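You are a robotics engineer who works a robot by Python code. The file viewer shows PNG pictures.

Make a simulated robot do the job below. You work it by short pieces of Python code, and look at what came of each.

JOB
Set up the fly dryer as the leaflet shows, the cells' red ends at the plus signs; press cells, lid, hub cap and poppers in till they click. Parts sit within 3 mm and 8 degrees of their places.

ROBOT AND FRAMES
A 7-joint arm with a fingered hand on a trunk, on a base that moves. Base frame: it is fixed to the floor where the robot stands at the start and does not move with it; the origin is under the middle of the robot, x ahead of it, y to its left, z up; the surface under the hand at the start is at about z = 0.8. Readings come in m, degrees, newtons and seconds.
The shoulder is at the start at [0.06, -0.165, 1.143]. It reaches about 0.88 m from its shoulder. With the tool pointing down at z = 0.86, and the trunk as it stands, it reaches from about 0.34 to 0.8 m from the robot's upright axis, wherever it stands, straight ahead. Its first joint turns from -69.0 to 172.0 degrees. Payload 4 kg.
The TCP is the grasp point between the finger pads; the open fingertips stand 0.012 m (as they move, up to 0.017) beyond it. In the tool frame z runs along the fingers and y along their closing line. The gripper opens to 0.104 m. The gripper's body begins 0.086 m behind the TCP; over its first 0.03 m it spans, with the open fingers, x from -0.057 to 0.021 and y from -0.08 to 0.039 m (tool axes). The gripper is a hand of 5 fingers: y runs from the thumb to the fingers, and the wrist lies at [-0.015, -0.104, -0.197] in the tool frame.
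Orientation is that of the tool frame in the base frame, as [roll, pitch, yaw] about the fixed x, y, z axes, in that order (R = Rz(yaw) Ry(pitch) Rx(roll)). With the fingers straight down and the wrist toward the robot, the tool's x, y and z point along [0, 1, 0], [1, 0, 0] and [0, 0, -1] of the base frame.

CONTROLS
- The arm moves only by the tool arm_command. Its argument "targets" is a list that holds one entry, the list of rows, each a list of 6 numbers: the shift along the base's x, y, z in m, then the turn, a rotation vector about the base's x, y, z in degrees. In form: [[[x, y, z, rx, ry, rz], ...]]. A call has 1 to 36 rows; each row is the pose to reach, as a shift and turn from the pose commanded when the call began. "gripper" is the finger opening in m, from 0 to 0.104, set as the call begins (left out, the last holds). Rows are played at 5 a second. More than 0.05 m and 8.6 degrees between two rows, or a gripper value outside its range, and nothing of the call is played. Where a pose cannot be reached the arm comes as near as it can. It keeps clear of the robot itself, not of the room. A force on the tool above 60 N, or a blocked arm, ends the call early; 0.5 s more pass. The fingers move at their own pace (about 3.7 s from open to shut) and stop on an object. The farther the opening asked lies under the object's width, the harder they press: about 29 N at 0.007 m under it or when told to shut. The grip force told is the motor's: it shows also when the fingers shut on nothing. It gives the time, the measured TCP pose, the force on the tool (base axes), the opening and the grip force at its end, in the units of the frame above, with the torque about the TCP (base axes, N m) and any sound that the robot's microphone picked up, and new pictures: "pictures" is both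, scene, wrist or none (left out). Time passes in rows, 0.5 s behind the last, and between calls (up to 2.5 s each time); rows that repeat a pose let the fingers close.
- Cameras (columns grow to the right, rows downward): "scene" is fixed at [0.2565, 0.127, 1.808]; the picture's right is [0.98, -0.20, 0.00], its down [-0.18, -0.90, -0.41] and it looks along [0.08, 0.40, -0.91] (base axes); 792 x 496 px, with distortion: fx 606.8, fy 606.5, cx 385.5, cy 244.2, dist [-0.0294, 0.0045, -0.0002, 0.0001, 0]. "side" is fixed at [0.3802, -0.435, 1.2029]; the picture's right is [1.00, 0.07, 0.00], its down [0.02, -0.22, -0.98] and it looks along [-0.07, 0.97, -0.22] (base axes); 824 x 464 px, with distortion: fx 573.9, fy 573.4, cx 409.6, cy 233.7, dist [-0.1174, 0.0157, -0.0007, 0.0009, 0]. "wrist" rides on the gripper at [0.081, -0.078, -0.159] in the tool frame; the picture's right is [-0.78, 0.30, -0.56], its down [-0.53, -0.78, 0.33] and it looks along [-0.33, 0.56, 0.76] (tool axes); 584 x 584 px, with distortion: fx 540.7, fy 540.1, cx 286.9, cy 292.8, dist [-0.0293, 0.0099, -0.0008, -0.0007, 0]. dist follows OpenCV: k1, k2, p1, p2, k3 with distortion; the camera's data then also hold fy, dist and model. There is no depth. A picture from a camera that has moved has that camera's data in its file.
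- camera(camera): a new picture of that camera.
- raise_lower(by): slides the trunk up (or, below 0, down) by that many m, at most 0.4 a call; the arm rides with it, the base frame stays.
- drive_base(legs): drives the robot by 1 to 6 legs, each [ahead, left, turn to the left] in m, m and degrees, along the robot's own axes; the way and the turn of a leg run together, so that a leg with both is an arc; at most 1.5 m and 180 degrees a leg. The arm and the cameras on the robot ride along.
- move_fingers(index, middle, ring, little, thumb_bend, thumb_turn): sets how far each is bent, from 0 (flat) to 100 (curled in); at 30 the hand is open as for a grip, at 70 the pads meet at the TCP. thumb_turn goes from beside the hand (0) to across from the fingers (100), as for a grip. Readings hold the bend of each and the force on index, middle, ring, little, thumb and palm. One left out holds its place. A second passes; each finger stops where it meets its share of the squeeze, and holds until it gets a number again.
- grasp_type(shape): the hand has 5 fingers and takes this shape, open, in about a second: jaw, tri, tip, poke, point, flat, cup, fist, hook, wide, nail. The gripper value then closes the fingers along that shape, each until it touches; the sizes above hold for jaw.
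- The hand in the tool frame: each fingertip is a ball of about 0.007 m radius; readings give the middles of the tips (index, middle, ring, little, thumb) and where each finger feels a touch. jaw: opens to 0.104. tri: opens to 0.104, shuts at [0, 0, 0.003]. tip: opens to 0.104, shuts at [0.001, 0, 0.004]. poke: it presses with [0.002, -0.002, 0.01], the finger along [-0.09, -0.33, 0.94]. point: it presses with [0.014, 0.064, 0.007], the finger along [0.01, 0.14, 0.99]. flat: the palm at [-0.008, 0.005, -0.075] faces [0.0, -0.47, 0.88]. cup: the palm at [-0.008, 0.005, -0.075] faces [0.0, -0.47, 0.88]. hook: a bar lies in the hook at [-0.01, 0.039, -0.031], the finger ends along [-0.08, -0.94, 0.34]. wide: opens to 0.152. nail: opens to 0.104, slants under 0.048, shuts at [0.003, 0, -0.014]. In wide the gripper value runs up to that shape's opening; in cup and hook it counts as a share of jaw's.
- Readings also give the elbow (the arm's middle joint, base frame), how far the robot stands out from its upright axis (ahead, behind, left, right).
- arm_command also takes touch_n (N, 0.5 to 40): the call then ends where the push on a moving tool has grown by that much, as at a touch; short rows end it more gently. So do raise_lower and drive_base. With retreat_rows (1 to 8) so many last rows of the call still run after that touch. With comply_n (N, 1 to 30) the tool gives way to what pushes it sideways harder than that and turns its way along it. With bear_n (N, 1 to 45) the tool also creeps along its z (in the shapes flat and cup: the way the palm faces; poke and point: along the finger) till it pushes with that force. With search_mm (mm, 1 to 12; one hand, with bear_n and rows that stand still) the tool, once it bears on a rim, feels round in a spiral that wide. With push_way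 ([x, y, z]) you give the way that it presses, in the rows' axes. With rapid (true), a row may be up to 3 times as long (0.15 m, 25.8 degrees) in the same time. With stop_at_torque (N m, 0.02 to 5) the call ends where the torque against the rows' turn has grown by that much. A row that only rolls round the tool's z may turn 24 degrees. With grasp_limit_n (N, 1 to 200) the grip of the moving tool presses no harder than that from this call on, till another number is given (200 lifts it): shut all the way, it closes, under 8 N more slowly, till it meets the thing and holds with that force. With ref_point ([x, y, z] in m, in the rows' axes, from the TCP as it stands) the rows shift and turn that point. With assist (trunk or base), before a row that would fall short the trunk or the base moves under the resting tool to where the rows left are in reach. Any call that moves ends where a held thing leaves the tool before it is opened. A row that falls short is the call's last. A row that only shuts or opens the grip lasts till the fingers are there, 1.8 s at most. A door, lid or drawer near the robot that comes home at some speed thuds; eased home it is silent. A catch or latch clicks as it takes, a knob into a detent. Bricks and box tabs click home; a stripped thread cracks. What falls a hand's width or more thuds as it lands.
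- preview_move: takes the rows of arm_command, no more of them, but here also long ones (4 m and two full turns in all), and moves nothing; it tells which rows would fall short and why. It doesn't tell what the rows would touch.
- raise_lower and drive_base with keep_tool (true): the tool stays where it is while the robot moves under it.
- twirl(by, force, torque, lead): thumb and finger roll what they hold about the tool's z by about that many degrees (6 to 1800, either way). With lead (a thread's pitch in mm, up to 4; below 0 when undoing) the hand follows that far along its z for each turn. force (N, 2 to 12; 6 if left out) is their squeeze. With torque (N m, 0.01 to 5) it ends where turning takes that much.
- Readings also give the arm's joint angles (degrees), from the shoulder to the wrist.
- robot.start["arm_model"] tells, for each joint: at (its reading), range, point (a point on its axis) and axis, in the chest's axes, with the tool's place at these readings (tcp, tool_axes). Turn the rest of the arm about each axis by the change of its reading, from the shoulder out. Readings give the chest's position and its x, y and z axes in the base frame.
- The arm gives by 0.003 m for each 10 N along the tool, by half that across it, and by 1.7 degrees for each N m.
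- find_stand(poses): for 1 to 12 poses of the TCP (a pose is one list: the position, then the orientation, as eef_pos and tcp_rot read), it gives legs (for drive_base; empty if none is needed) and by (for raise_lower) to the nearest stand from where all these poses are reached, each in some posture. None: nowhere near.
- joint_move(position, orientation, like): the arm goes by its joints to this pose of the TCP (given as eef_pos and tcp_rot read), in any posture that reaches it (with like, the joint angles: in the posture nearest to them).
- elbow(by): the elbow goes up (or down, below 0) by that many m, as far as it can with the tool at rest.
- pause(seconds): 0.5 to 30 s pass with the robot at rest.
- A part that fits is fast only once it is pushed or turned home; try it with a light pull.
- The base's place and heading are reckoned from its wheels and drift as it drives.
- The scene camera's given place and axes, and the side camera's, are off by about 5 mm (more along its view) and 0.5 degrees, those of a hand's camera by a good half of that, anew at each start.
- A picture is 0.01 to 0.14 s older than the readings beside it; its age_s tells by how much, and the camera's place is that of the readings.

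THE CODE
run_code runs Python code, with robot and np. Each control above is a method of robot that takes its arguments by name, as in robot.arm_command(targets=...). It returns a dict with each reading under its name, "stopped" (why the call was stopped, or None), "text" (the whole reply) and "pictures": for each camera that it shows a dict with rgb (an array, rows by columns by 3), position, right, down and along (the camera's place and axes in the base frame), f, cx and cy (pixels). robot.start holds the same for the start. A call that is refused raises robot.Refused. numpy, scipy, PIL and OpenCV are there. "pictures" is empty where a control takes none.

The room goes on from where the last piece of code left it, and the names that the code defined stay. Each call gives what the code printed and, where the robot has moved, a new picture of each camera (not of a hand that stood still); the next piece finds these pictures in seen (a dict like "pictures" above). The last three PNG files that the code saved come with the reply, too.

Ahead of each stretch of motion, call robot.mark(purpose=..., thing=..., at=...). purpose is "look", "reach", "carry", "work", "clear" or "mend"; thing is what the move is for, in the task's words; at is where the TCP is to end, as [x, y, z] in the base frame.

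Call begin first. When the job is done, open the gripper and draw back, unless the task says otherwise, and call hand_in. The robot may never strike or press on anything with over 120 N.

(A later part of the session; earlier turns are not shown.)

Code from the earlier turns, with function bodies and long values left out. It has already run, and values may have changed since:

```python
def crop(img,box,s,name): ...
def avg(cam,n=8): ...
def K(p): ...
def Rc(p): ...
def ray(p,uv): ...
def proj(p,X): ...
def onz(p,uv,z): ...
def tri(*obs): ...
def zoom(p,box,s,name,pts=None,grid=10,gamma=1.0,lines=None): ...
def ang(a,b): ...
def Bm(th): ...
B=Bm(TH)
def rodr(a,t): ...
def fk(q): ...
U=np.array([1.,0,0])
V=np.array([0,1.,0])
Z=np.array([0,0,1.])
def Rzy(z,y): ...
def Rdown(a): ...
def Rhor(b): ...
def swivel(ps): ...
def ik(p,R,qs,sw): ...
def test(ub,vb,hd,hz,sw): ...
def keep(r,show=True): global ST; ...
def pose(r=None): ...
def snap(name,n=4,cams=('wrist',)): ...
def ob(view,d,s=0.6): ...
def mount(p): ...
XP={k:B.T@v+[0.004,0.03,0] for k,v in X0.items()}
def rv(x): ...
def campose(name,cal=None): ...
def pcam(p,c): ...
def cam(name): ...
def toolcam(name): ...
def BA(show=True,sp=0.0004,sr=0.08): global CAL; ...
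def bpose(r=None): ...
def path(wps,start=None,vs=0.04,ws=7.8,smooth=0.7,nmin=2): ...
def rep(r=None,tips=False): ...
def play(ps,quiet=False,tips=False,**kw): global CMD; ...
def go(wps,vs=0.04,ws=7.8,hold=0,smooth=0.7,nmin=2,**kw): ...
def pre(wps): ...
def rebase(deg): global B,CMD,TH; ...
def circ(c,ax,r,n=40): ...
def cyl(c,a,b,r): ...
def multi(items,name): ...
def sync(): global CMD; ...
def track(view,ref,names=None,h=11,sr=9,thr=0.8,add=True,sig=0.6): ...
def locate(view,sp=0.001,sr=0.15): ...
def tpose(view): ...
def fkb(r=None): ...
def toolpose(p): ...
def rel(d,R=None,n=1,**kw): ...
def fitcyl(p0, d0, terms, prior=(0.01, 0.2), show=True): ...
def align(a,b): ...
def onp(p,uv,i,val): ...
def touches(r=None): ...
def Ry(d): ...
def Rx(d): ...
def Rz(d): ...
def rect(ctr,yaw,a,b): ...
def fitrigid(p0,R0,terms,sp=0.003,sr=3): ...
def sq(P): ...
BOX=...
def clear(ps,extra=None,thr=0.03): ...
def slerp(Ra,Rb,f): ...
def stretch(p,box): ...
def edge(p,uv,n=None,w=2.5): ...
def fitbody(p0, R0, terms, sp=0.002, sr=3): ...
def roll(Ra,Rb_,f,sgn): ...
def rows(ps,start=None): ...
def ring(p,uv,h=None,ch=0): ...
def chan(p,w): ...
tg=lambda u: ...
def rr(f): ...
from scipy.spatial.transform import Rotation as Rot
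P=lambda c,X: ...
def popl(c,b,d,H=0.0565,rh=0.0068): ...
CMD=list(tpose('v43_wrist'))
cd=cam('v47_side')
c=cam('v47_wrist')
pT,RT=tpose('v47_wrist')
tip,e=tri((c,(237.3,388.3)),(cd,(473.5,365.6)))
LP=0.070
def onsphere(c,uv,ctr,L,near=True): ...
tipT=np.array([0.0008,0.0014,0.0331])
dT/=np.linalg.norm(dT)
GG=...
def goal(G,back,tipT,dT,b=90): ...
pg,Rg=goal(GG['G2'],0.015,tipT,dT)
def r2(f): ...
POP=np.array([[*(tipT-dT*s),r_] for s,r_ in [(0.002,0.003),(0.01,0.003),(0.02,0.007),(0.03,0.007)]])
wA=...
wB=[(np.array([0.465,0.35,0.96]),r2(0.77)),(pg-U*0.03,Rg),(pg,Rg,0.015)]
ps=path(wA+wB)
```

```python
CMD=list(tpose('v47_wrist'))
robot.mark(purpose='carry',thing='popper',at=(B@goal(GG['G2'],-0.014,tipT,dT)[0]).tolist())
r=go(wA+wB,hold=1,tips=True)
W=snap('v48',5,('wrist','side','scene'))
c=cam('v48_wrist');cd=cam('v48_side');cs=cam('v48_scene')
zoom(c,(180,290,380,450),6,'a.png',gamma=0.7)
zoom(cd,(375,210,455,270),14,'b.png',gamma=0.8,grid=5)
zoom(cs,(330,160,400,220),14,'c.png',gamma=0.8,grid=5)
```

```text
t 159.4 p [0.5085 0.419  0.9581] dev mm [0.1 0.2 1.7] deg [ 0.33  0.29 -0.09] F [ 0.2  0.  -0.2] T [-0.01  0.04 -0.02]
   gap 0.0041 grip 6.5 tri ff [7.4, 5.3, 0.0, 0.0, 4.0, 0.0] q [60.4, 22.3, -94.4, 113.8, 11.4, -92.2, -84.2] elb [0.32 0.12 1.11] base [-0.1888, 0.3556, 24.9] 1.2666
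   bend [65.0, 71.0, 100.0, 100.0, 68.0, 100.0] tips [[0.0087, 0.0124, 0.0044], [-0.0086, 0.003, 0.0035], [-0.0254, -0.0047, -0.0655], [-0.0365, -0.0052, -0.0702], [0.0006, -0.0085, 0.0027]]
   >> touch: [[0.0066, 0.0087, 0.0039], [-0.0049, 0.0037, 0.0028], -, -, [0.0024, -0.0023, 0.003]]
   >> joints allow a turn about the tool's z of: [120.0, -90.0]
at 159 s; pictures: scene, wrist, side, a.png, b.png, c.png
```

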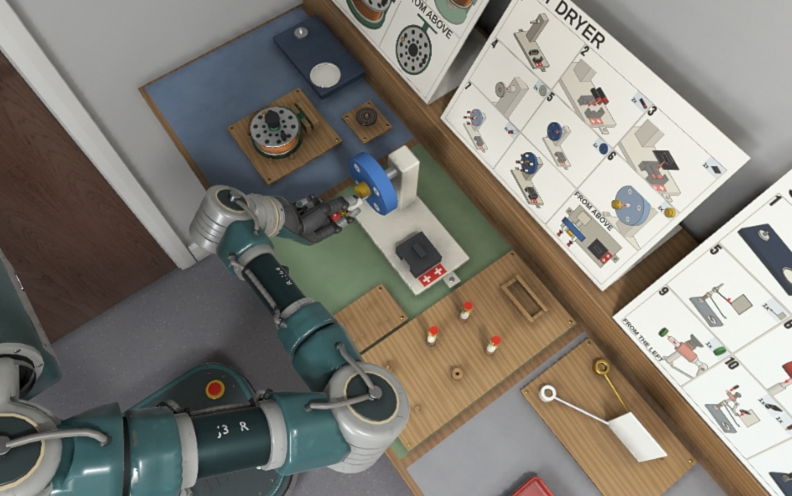

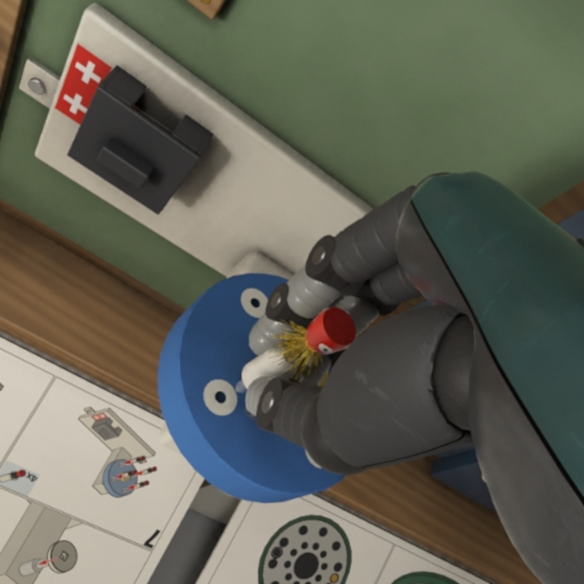

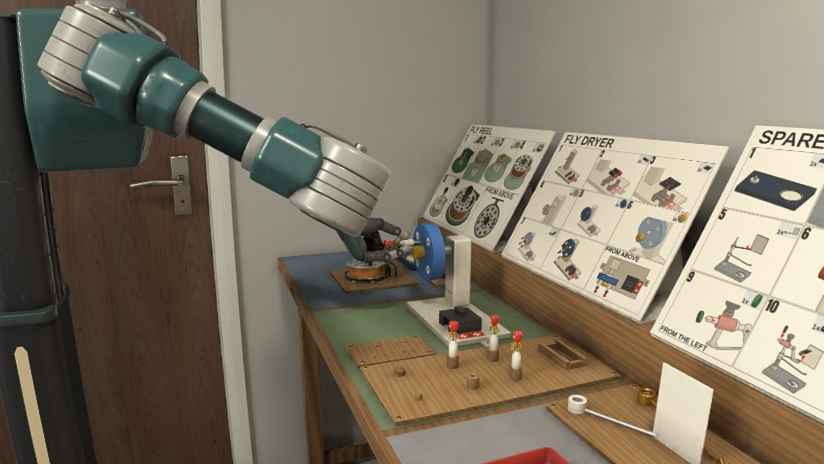

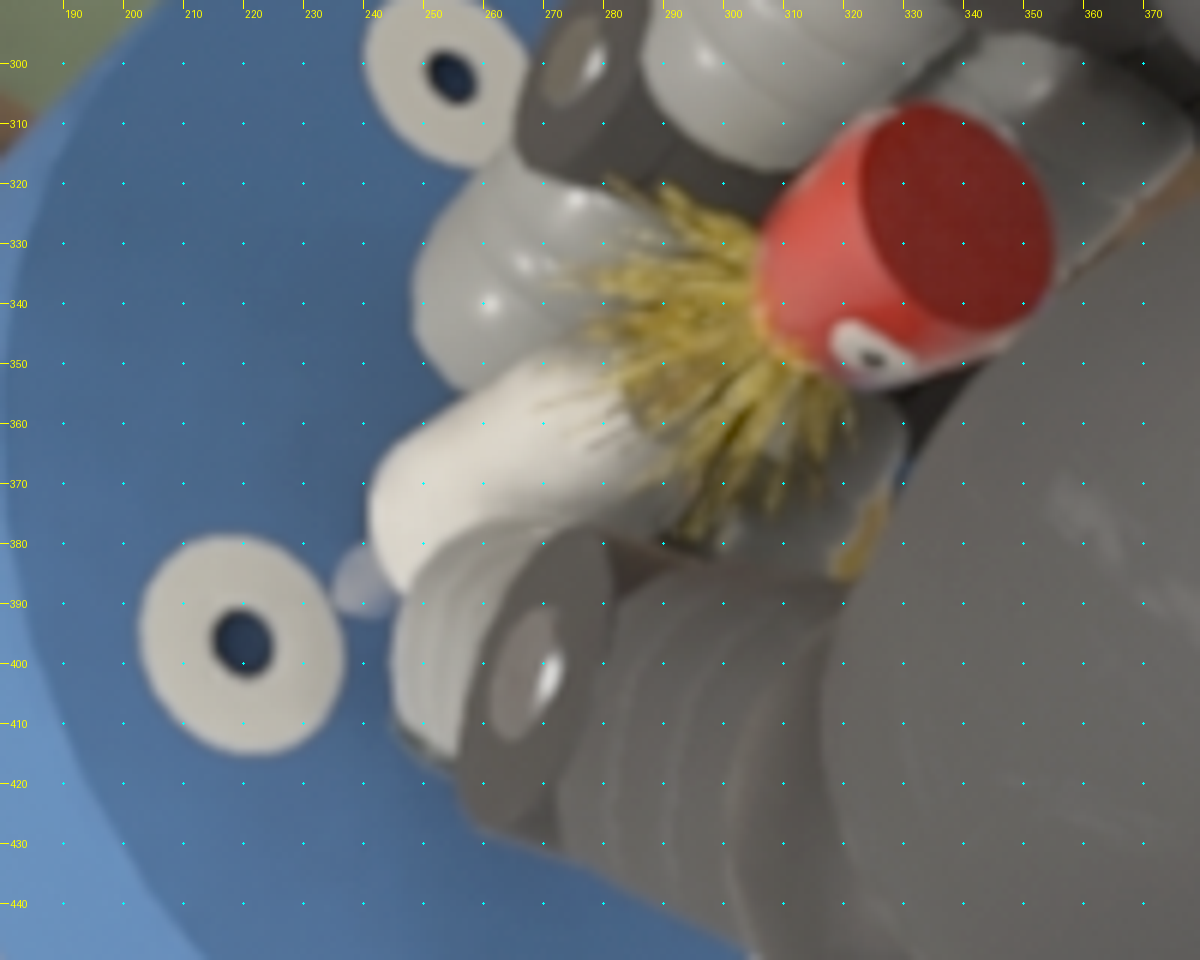

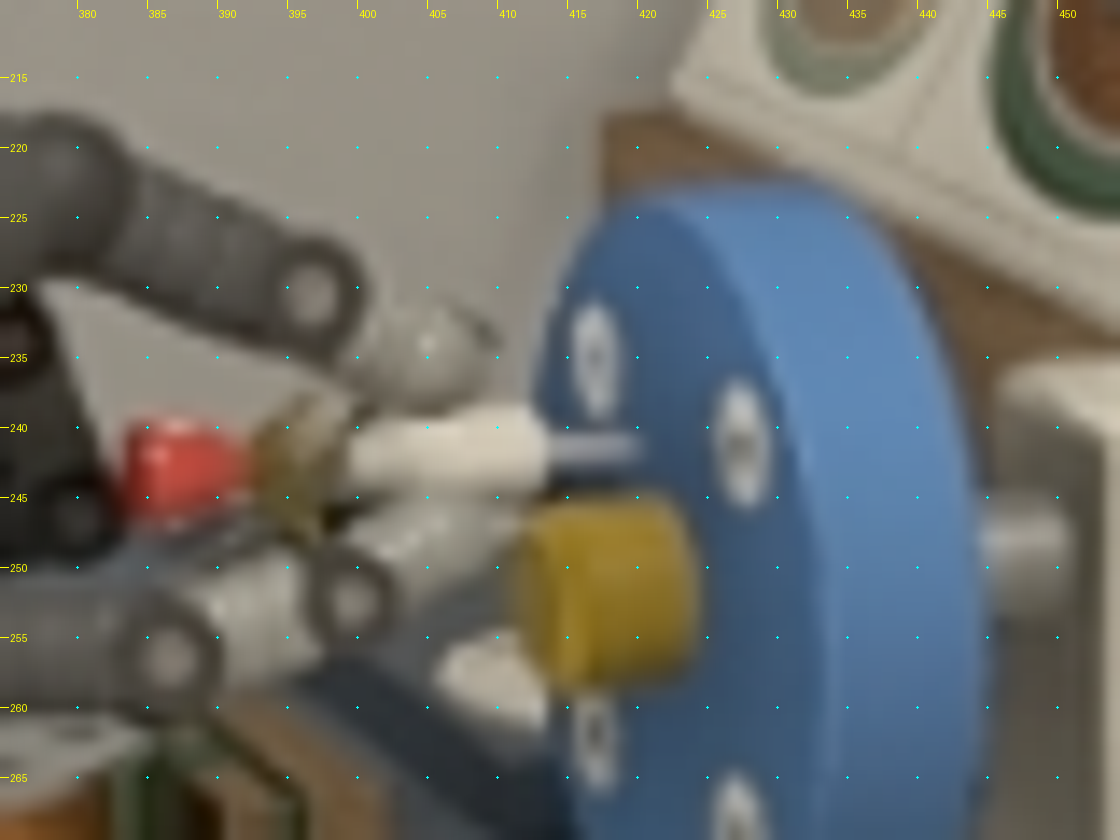

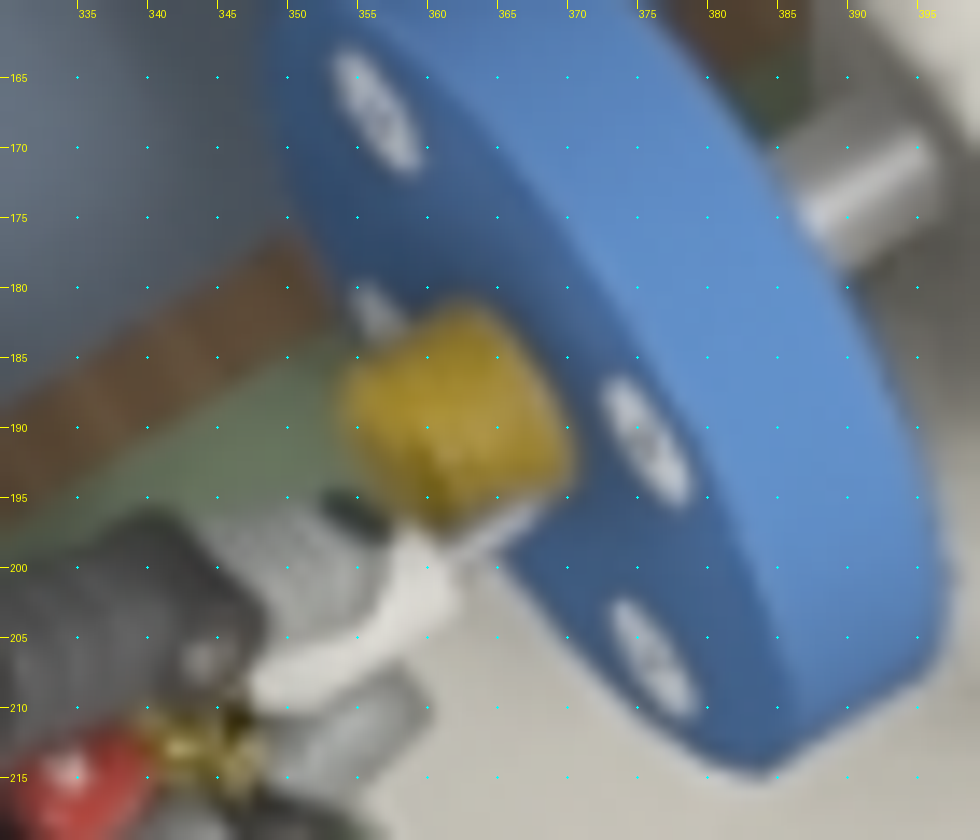

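```python
for k in GG: XP[k]=GG[k].copy()
q2=ring(c,(220,397),30);print(q2)
ob('v48_wrist',{'G2':q2},0.2);ob('v48_wrist',{'G4':(254.7,302.3)},0.4)
print(P(c,XP['plus1']),P(c,XP['plus2']),P(c,XP['tabR']))
locate('v48_wrist');c=cam('v48_wrist');pT,RT=tpose('v48_wrist');print(pT)
print('side G2',ring(cd,(427.5,241.3),6),P(cd,GG['G2']),'scene',ring(cs,(375.7,191),6),P(cs,GG['G2']))
tip,e=tri((c,(238.6,387.6)),(cd,(420.2,241.3)),(cs,(368.0,195.7)));print(tip,e)
hd,e=tri((c,(339.0,325.6)),(cd,(383.6,243.2)));print(hd,e,np.linalg.norm(hd-tip))
d=(tip-hd)/np.linalg.norm(hd-tip);print(d)
def popl2(c,tip,d):
    return cyl(c,tip-d*0.001,tip-d*0.015,0.0024)+cyl(c,tip-d*0.016,tip-d*0.035,0.0065)+[proj(c,circ(tip-d*LP,d,0.0062))]
multi_=[zoom(c,(195,295,365,425),7,'a.png',gamma=0.8,lines=popl2(c,tip,d),grid=0),
zoom(cd,(375,225,435,260),18,'b.png',gamma=0.8,grid=0,lines=popl2(cd,tip,d)),
zoom(cs,(322,183,382,228),18,'c.png',gamma=0.8,grid=0,lines=popl2(cs,tip,d))]
```

```text
[219.5738 397.0494]
[87.2218 71.1301] [ 74.5023 102.5288] [36.1575 85.3777]
v48_wrist true-read [ 0.07 -0.15 -0.62 -0.03 -0.02 -0.  ] n 2 rms 0.26
[0.5086 0.4194 0.9573]
side G2 [427.7399 241.0456] [427.6175 240.9901] scene [375.9722 191.1125] [375.6229 190.866 ]
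[0.5412 0.417  0.9521] [0.6, 0.5, 0.6]
[0.4703 0.4153 0.9554] [0.4, 0.4] 0.07098846361606431
[ 0.9986  0.0239 -0.047 ]
at 159 s; pictures: a.png, b.png, c.png
```

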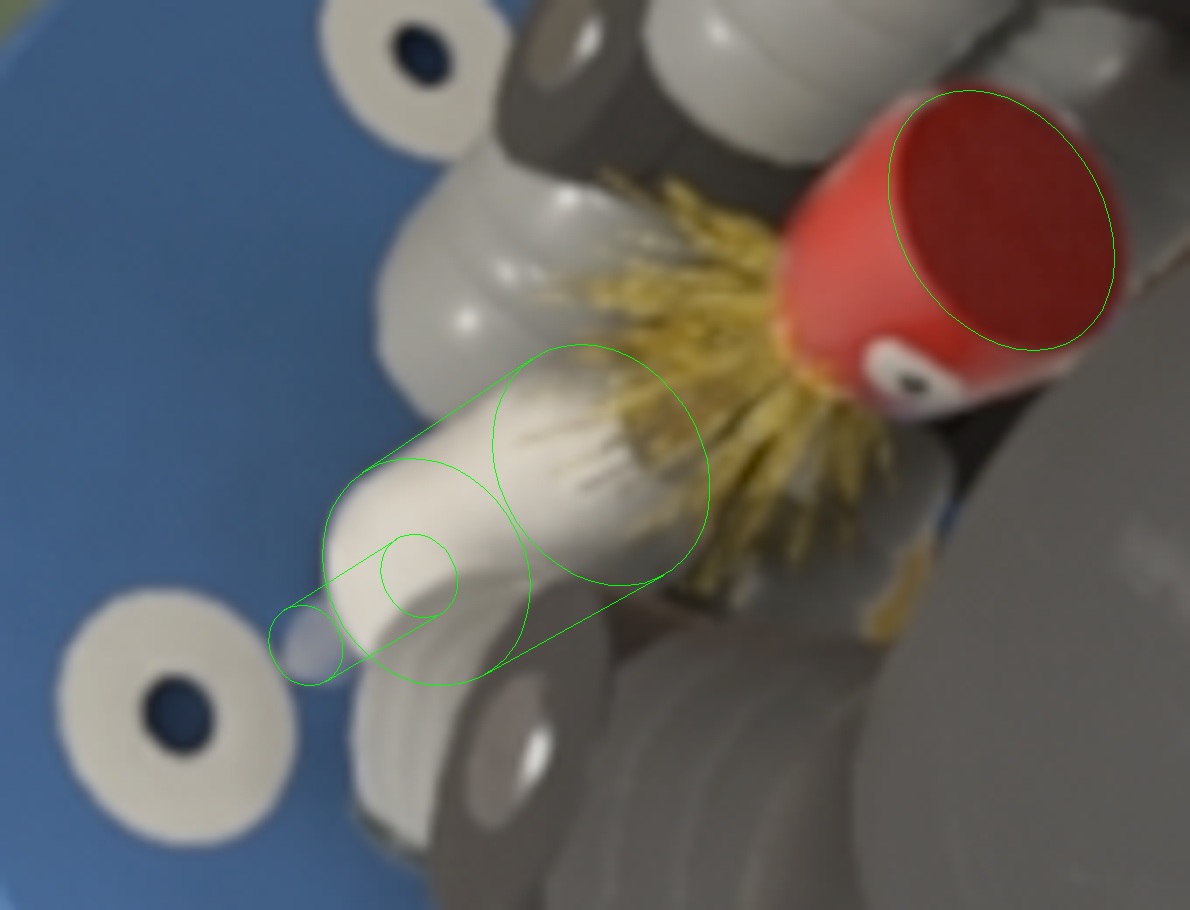

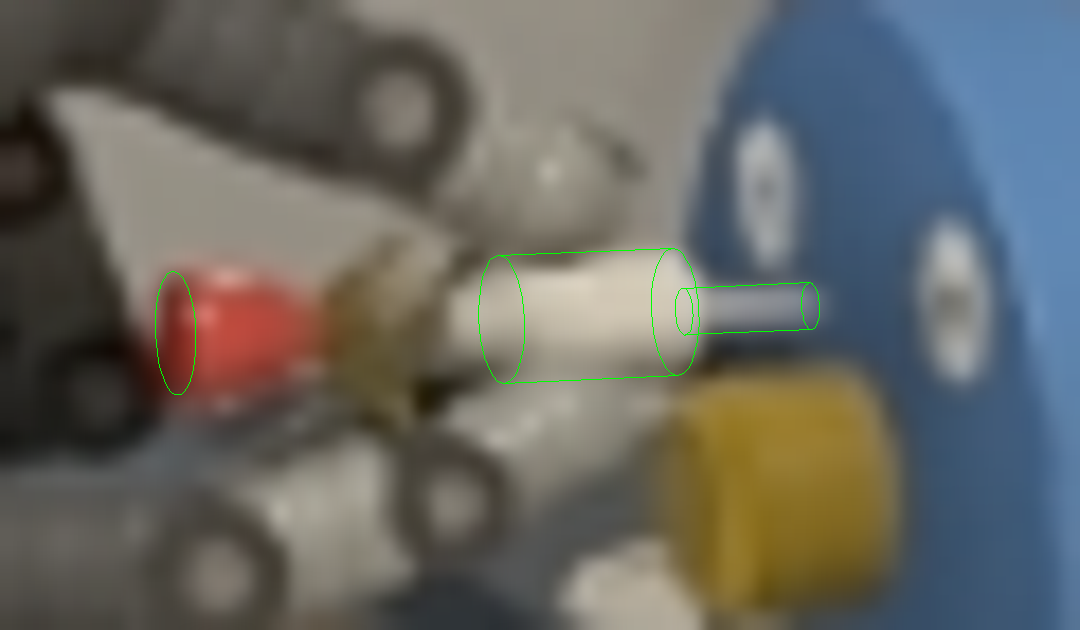

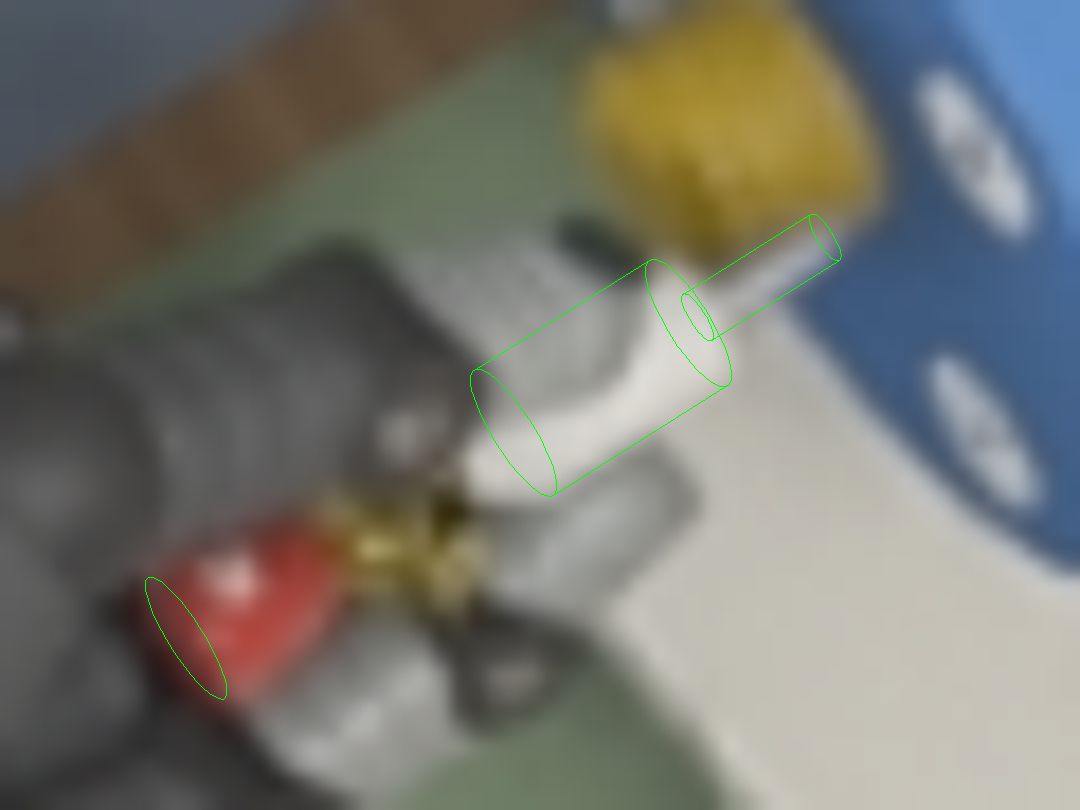

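```python
LP=0.0712
tip,e=tri((c,(238.9,388.0)),(cd,(420.1,241.25)),(cs,(367.8,195.7)));print(tip,e)
d=(tip-hd)/np.linalg.norm(hd-tip)
tipT=RT.T@(tip-pT);dT=RT.T@d;print(tipT,dT)
CMD=[pT.copy(),RT.copy()]
p1_,R1_=goal(GG['G2'],0.006,tipT,dT);p2_,_=goal(GG['G2'],-0.014,tipT,dT)
print(p1_,p2_)
robot.mark(purpose='carry',thing='popper',at=(B@p2_).tolist())
r=go([(p1_,R1_,0.005),(p2_,R1_,0.003)],touch_n=3,tips=True)
W=snap('v49',4,('wrist','side','scene'))
c=cam('v49_wrist');cd=cam('v49_side');cs=cam('v49_scene')
zoom(c,(195,295,365,425),7,'a.png',gamma=0.8)
zoom(cd,(385,225,445,260),18,'b.png',gamma=0.8,grid=5)
```

```text
[0.5409 0.4171 0.9522] [0.6, 0.5, 0.6]
[0.0008 0.0019 0.0328] [-0.0704 -0.0534  0.9961]
[0.5176 0.4197 0.9555] [0.5376 0.4197 0.9555]
t 161.8 p [0.5382 0.4186 0.9549] dev mm [ 0.6 -1.1 -0.6] deg [-0.18  0.15  0.19] F [-1.   0.2  0.5] T [ 0.01 -0.03 -0.01]
   gap 0.0031 grip 7.4 tri ff [7.5, 5.3, 0.0, 0.0, 4.2, 0.1] q [61.0, 20.9, -94.4, 108.1, 9.6, -89.3, -84.5] elb [0.32 0.13 1.11] base [-0.1888, 0.3556, 24.9] 1.2666
   bend [65.0, 71.0, 100.0, 100.0, 68.0, 100.0] tips [[0.0086, 0.0122, 0.005], [-0.0086, 0.003, 0.0035], [-0.0254, -0.0047, -0.0655], [-0.0365, -0.0052, -0.0702], [0.0002, -0.0092, 0.0027]]
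   >> touch: [[0.0061, 0.008, 0.0042], [-0.0036, 0.0035, 0.0034], -, -, [0.0022, -0.0027, 0.0034]]
   >> joints allow a turn about the tool's z of: [100.0, -90.0]
at 162 s; pictures: scene, wrist, side, a.png, b.png
```

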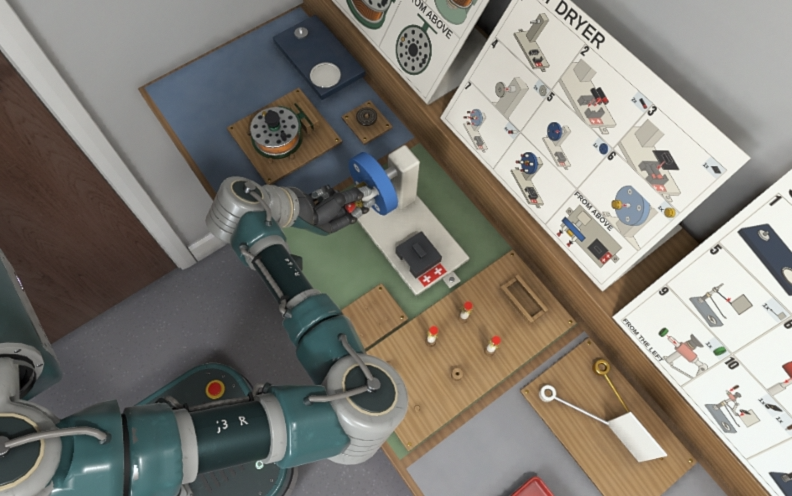

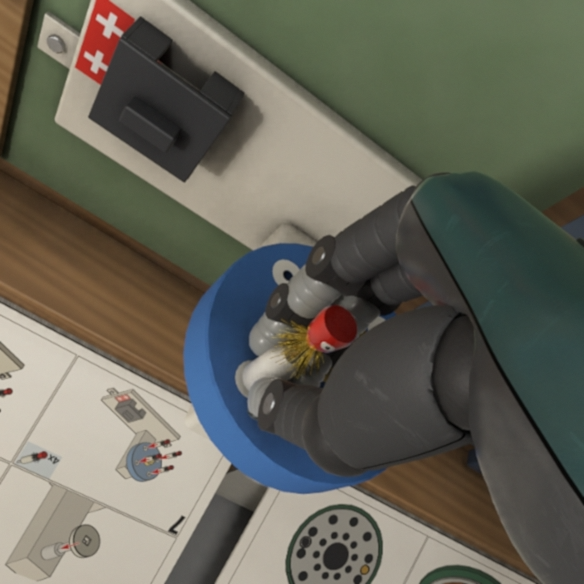

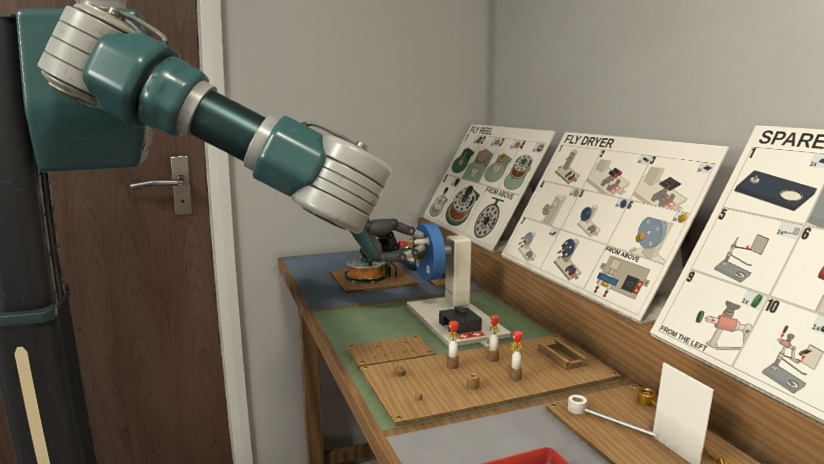

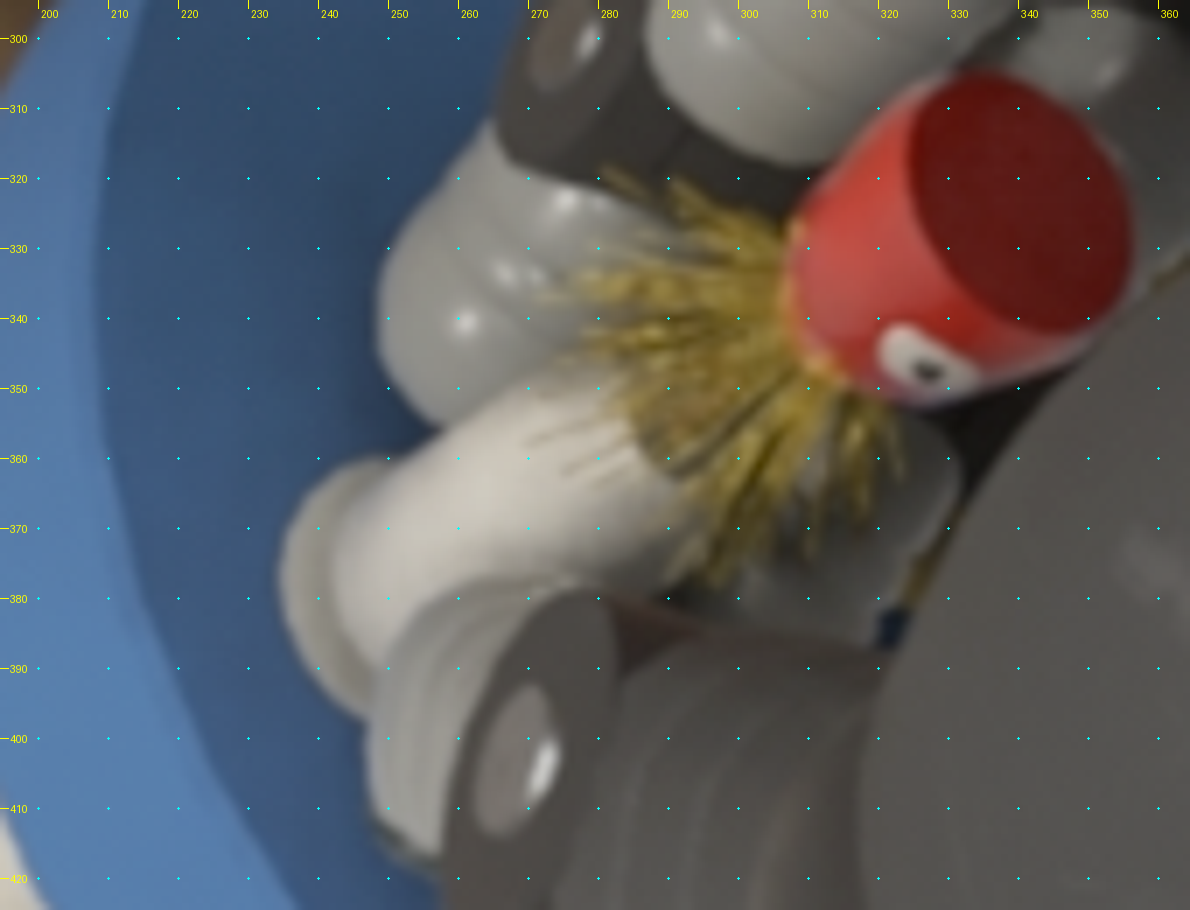

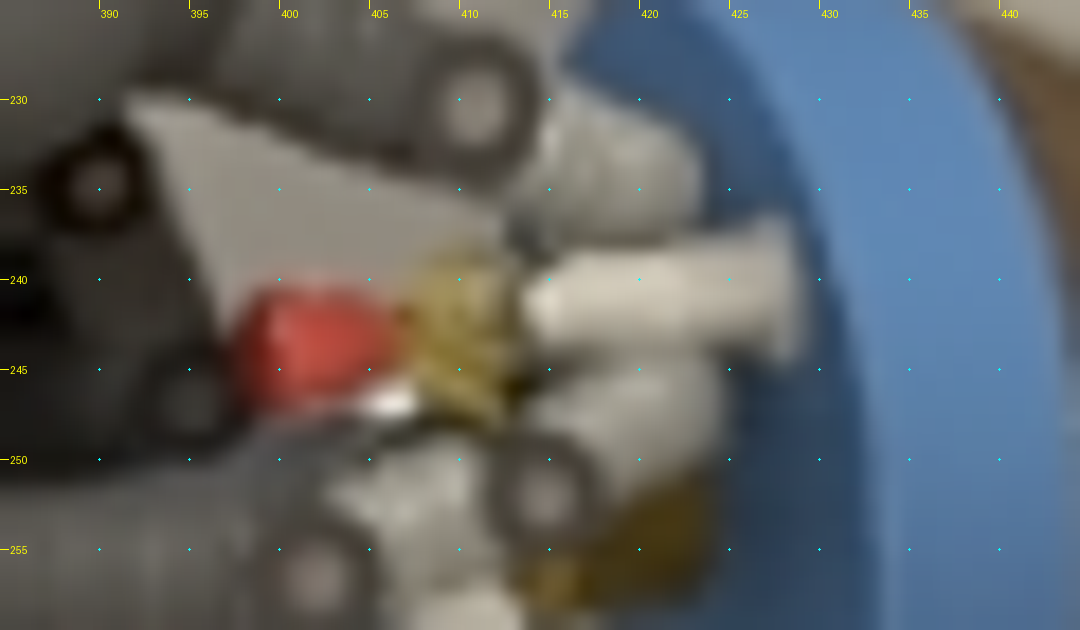

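```python
robot.mark(purpose='work',thing='popper',at=(B@(CMD[0]+U*0.003)).tolist())
r=rel(U*0.0065,n=5,hold=2,tips=True)
W=snap('v50',4,('wrist','side','scene'))
c=cam('v50_wrist');cd=cam('v50_side');cs=cam('v50_scene')
zoom(c,(195,295,365,425),7,'a.png',gamma=0.8)
zoom(cd,(385,225,445,260),18,'b.png',gamma=0.8,grid=5)
```

```text
t 162.9 p [0.5412 0.4186 0.9545] dev mm [-2.9 -1.2 -1. ] deg [-0.18  0.15  0.19] F [-7.1 -2.7  0.8] T [0.02 0.   0.  ]
   gap 0.0047 grip 9.4 tri ff [9.0, 2.7, 0.0, 0.1, 7.8, 0.0] q [61.2, 20.8, -94.1, 107.3, 10.1, -88.7, -84.9] elb [0.32 0.13 1.11] base [-0.1889, 0.3555, 24.9] 1.2662
   bend [67.0, 71.0, 100.0, 100.0, 68.0, 100.0] tips [[0.01, 0.0112, 0.0039], [-0.0093, 0.0026, 0.0022], [-0.0254, -0.0047, -0.0655], [-0.0365, -0.0052, -0.0702], [0.0001, -0.0087, 0.0021]]
   >> mean force: [-4.78, -4.41, 1.27]
   >> touch: [[0.0068, 0.0065, 0.0031], [-0.0034, 0.0029, 0.0033], -, -, [0.0009, -0.0044, 0.0043]]
   >> joints allow a turn about the tool's z of: [120.0, -90.0]
   >> heard: snap
at 163 s; pictures: scene, wrist, side, a.png, b.png
```

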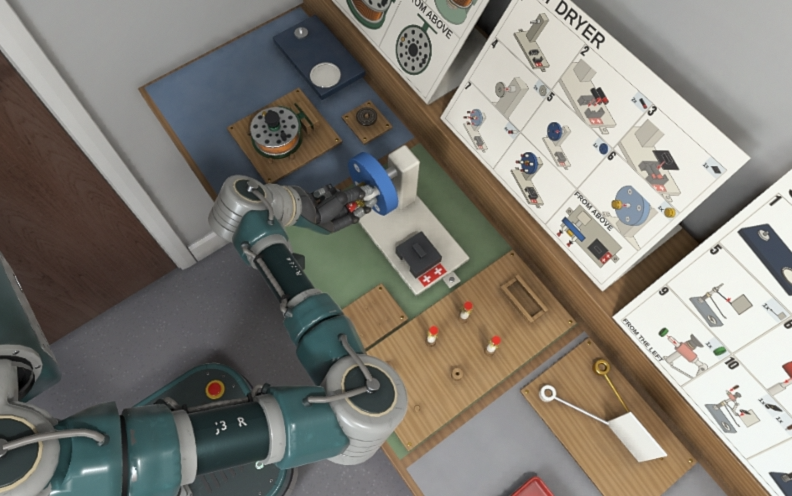

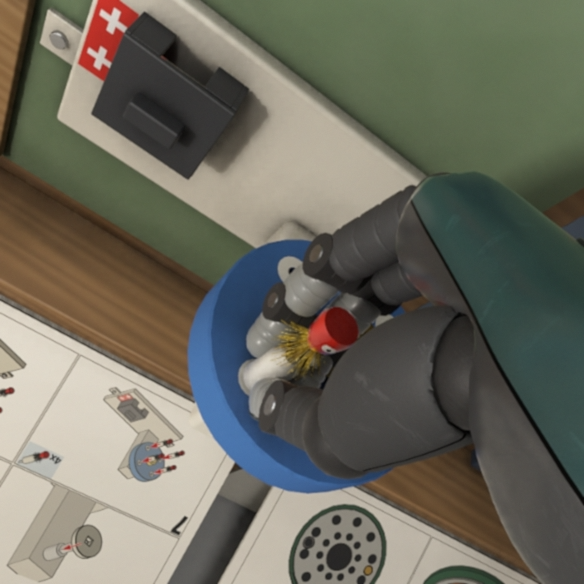

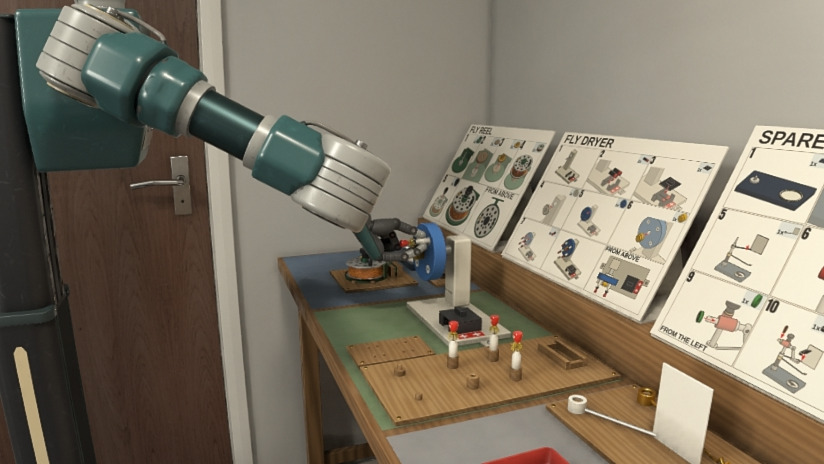

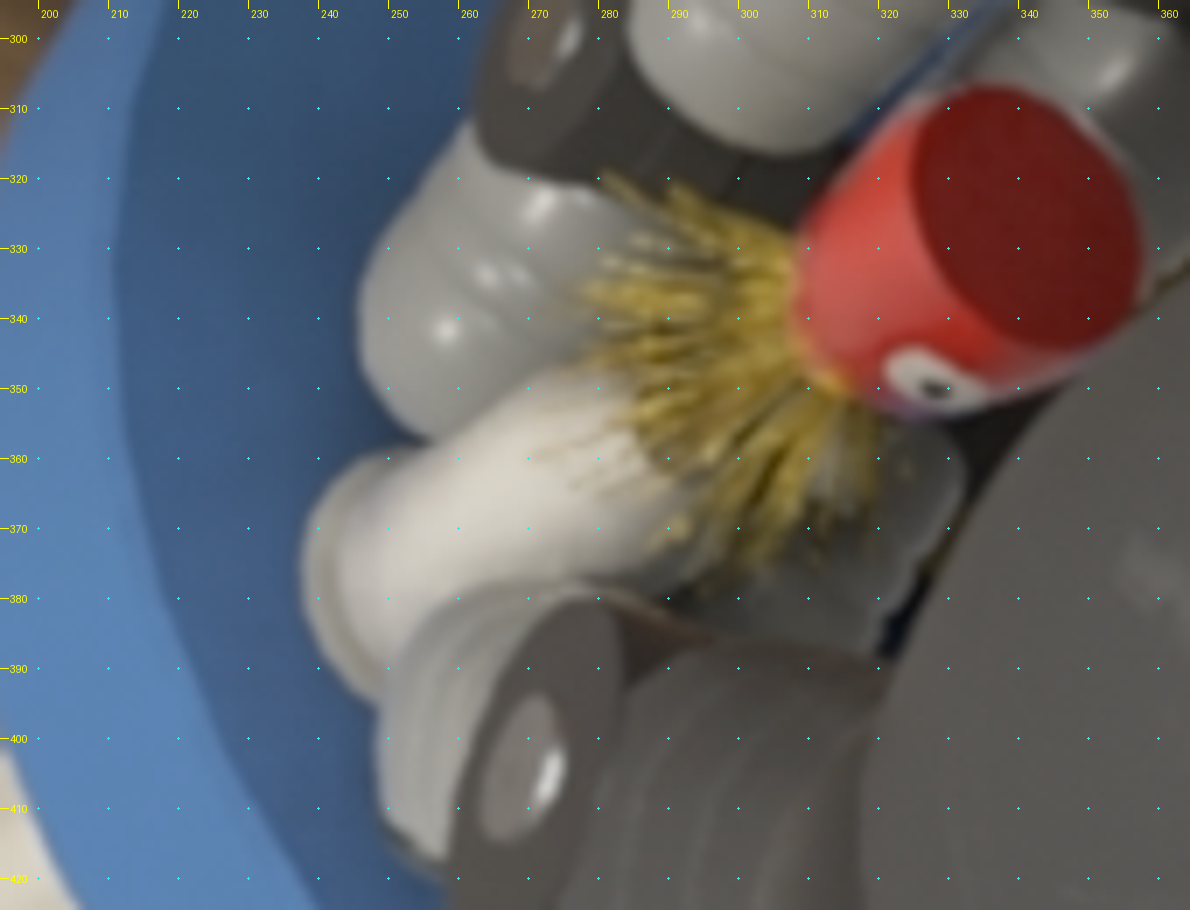

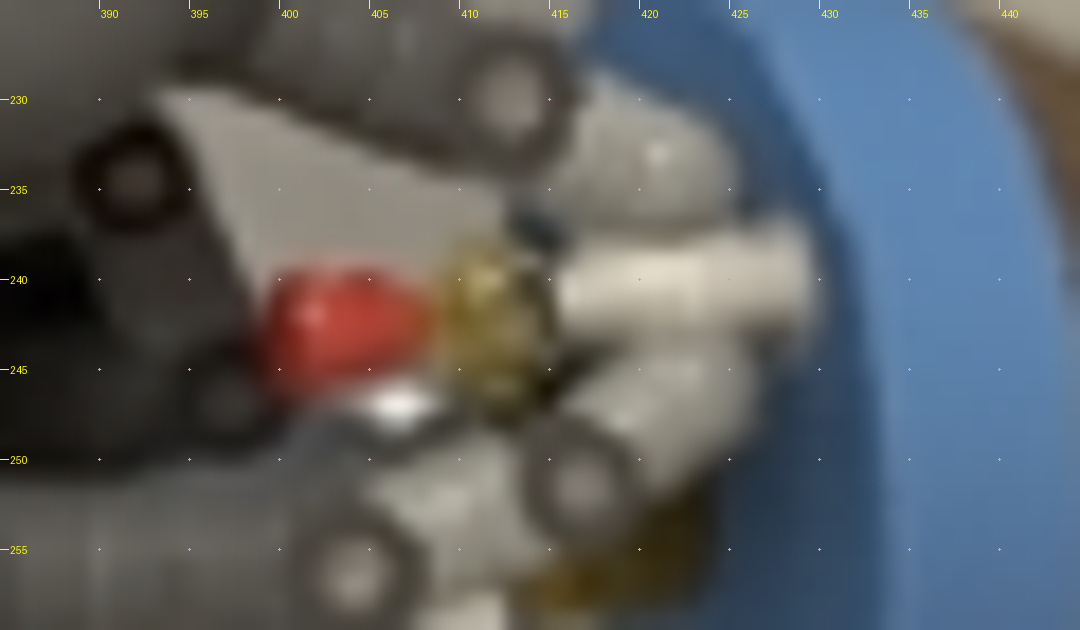

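```python
robot.mark(purpose='work',thing='popper',at=(B@(CMD[0]-U*0.006)).tolist())
r=rel(-U*0.006-V*0.0007,n=2,hold=2,tips=True)
W=snap('v51',3,('wrist','side'))
c=cam('v51_wrist');cd=cam('v51_side')
zoom(cd,(385,225,445,260),18,'b.png',gamma=0.8,grid=5)
```

```text
t 163.9 p [0.5388 0.418  0.9546] dev mm [ 0.7 -1.  -0.9] deg [-0.09  0.05  0.39] F [-0.2  0.7 -0.2] T [-0.01  0.02 -0.01]
   gap 0.004 grip 7.2 tri ff [6.8, 4.7, 0.0, 0.0, 4.0, 0.1] q [61.0, 21.2, -94.3, 108.4, 9.7, -89.2, -84.6] elb [0.33 0.13 1.11] base [-0.1887, 0.3558, 24.9] 1.2672
   bend [66.0, 71.0, 100.0, 100.0, 68.0, 100.0] tips [[0.01, 0.0112, 0.0039], [-0.0091, 0.0039, 0.0032], [-0.0254, -0.0047, -0.0655], [-0.0365, -0.0052, -0.0702], [0.0001, -0.0087, 0.0021]]
   >> touch: [[0.0073, 0.0079, 0.0041], [-0.0045, 0.0026, 0.0035], -, -, [0.0024, -0.0036, 0.0035]]
   >> joints allow a turn about the tool's z of: [100.0, -90.0]
at 164 s; pictures: scene, wrist, side, b.png
```

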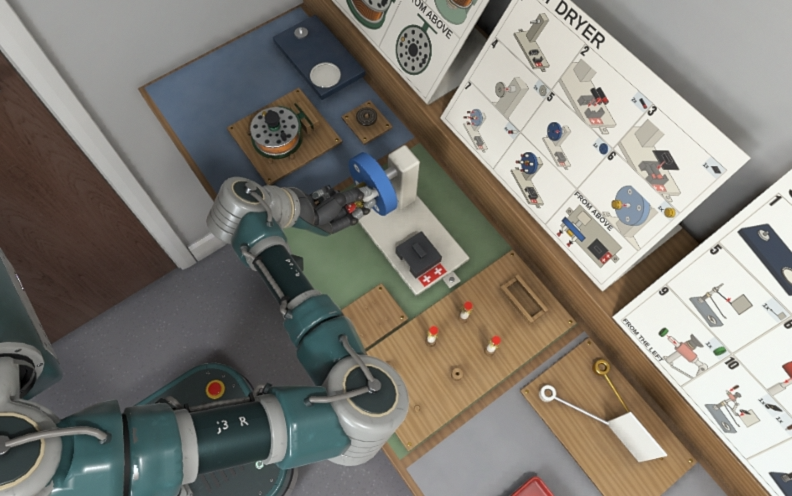

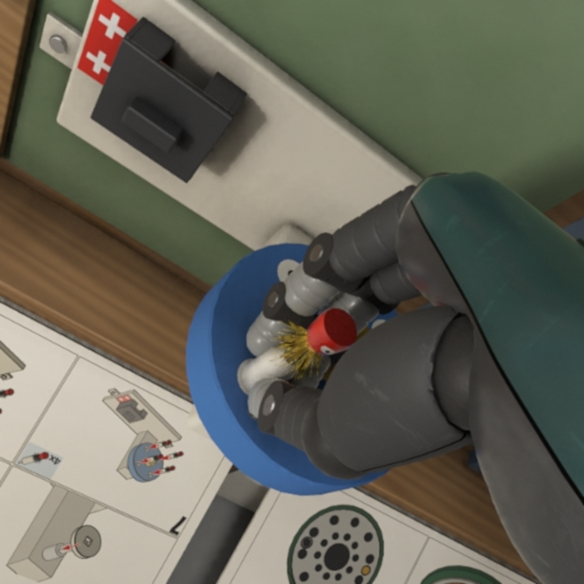

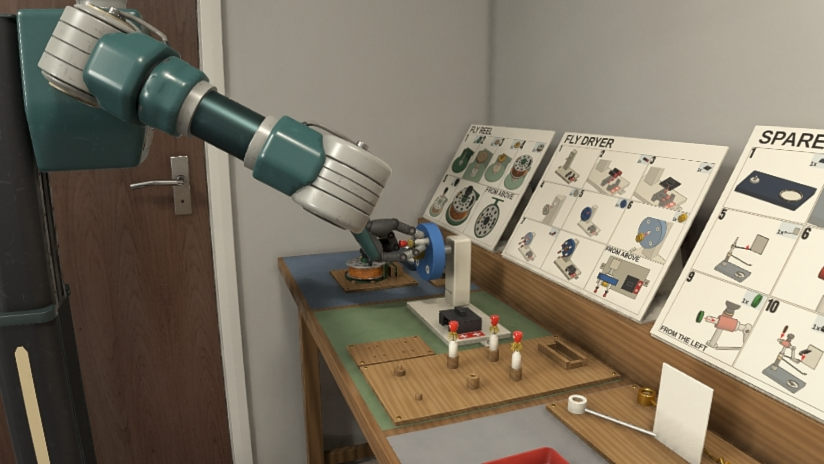

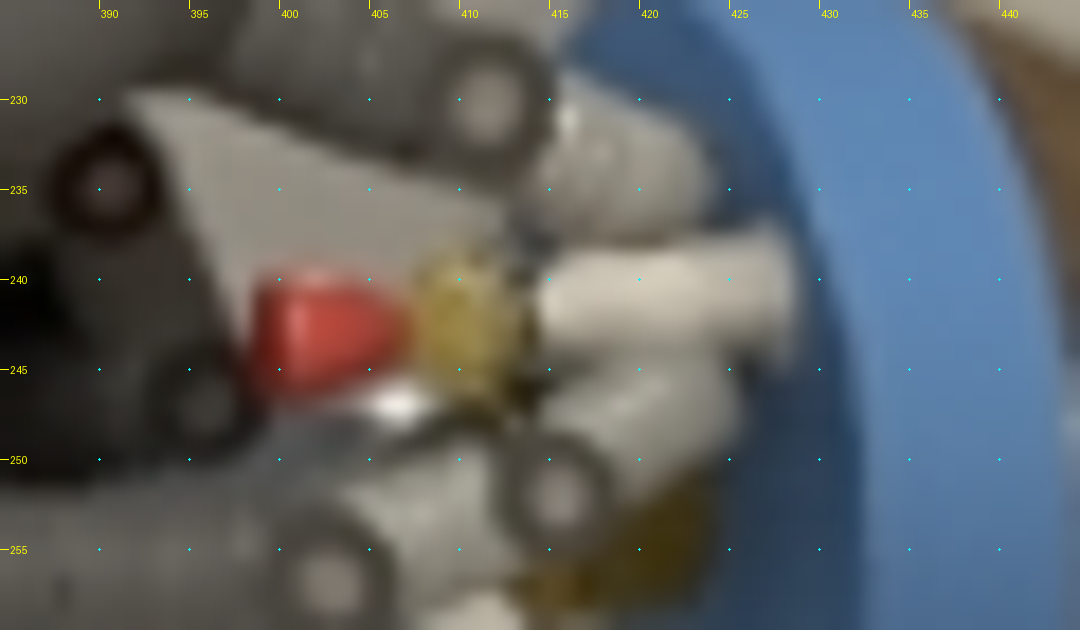

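```python
r=rel(-U*0.003,n=1,hold=2,tips=True)
W=snap('v52',3,('wrist','side'))
c=cam('v52_wrist');cd=cam('v52_side')
zoom(cd,(385,225,445,260),18,'b.png',gamma=0.8,grid=5)
```

```text
t 164.7 p [0.5331 0.4172 0.9565] dev mm [-2.  -1.9  1. ] deg [-0.09  0.05  0.29] F [ 0.8  1.  -1.6] T [ 0.    0.01 -0.03]
   gap 0.0049 grip 7.6 tri ff [9.4, 5.5, 0.0, 0.0, 6.2, 0.1] q [60.9, 21.3, -94.5, 109.1, 9.4, -89.8, -84.4] elb [0.32 0.13 1.11] base [-0.1888, 0.3556, 24.9] 1.2672
   bend [66.0, 71.0, 100.0, 100.0, 68.0, 100.0] tips [[0.0089, 0.0121, 0.004], [-0.009, 0.0042, 0.0017], [-0.0254, -0.0047, -0.0655], [-0.0365, -0.0052, -0.0702], [0.0003, -0.0079, 0.0021]]
   >> touch: [[0.0057, 0.0086, 0.004], [-0.0031, 0.0034, 0.0027], -, -, [0.0022, -0.003, 0.0018]]
   >> joints allow a turn about the tool's z of: [100.0, -90.0]
   >> heard: pop, thud
at 166 s; pictures: scene, wrist, side, b.png
```

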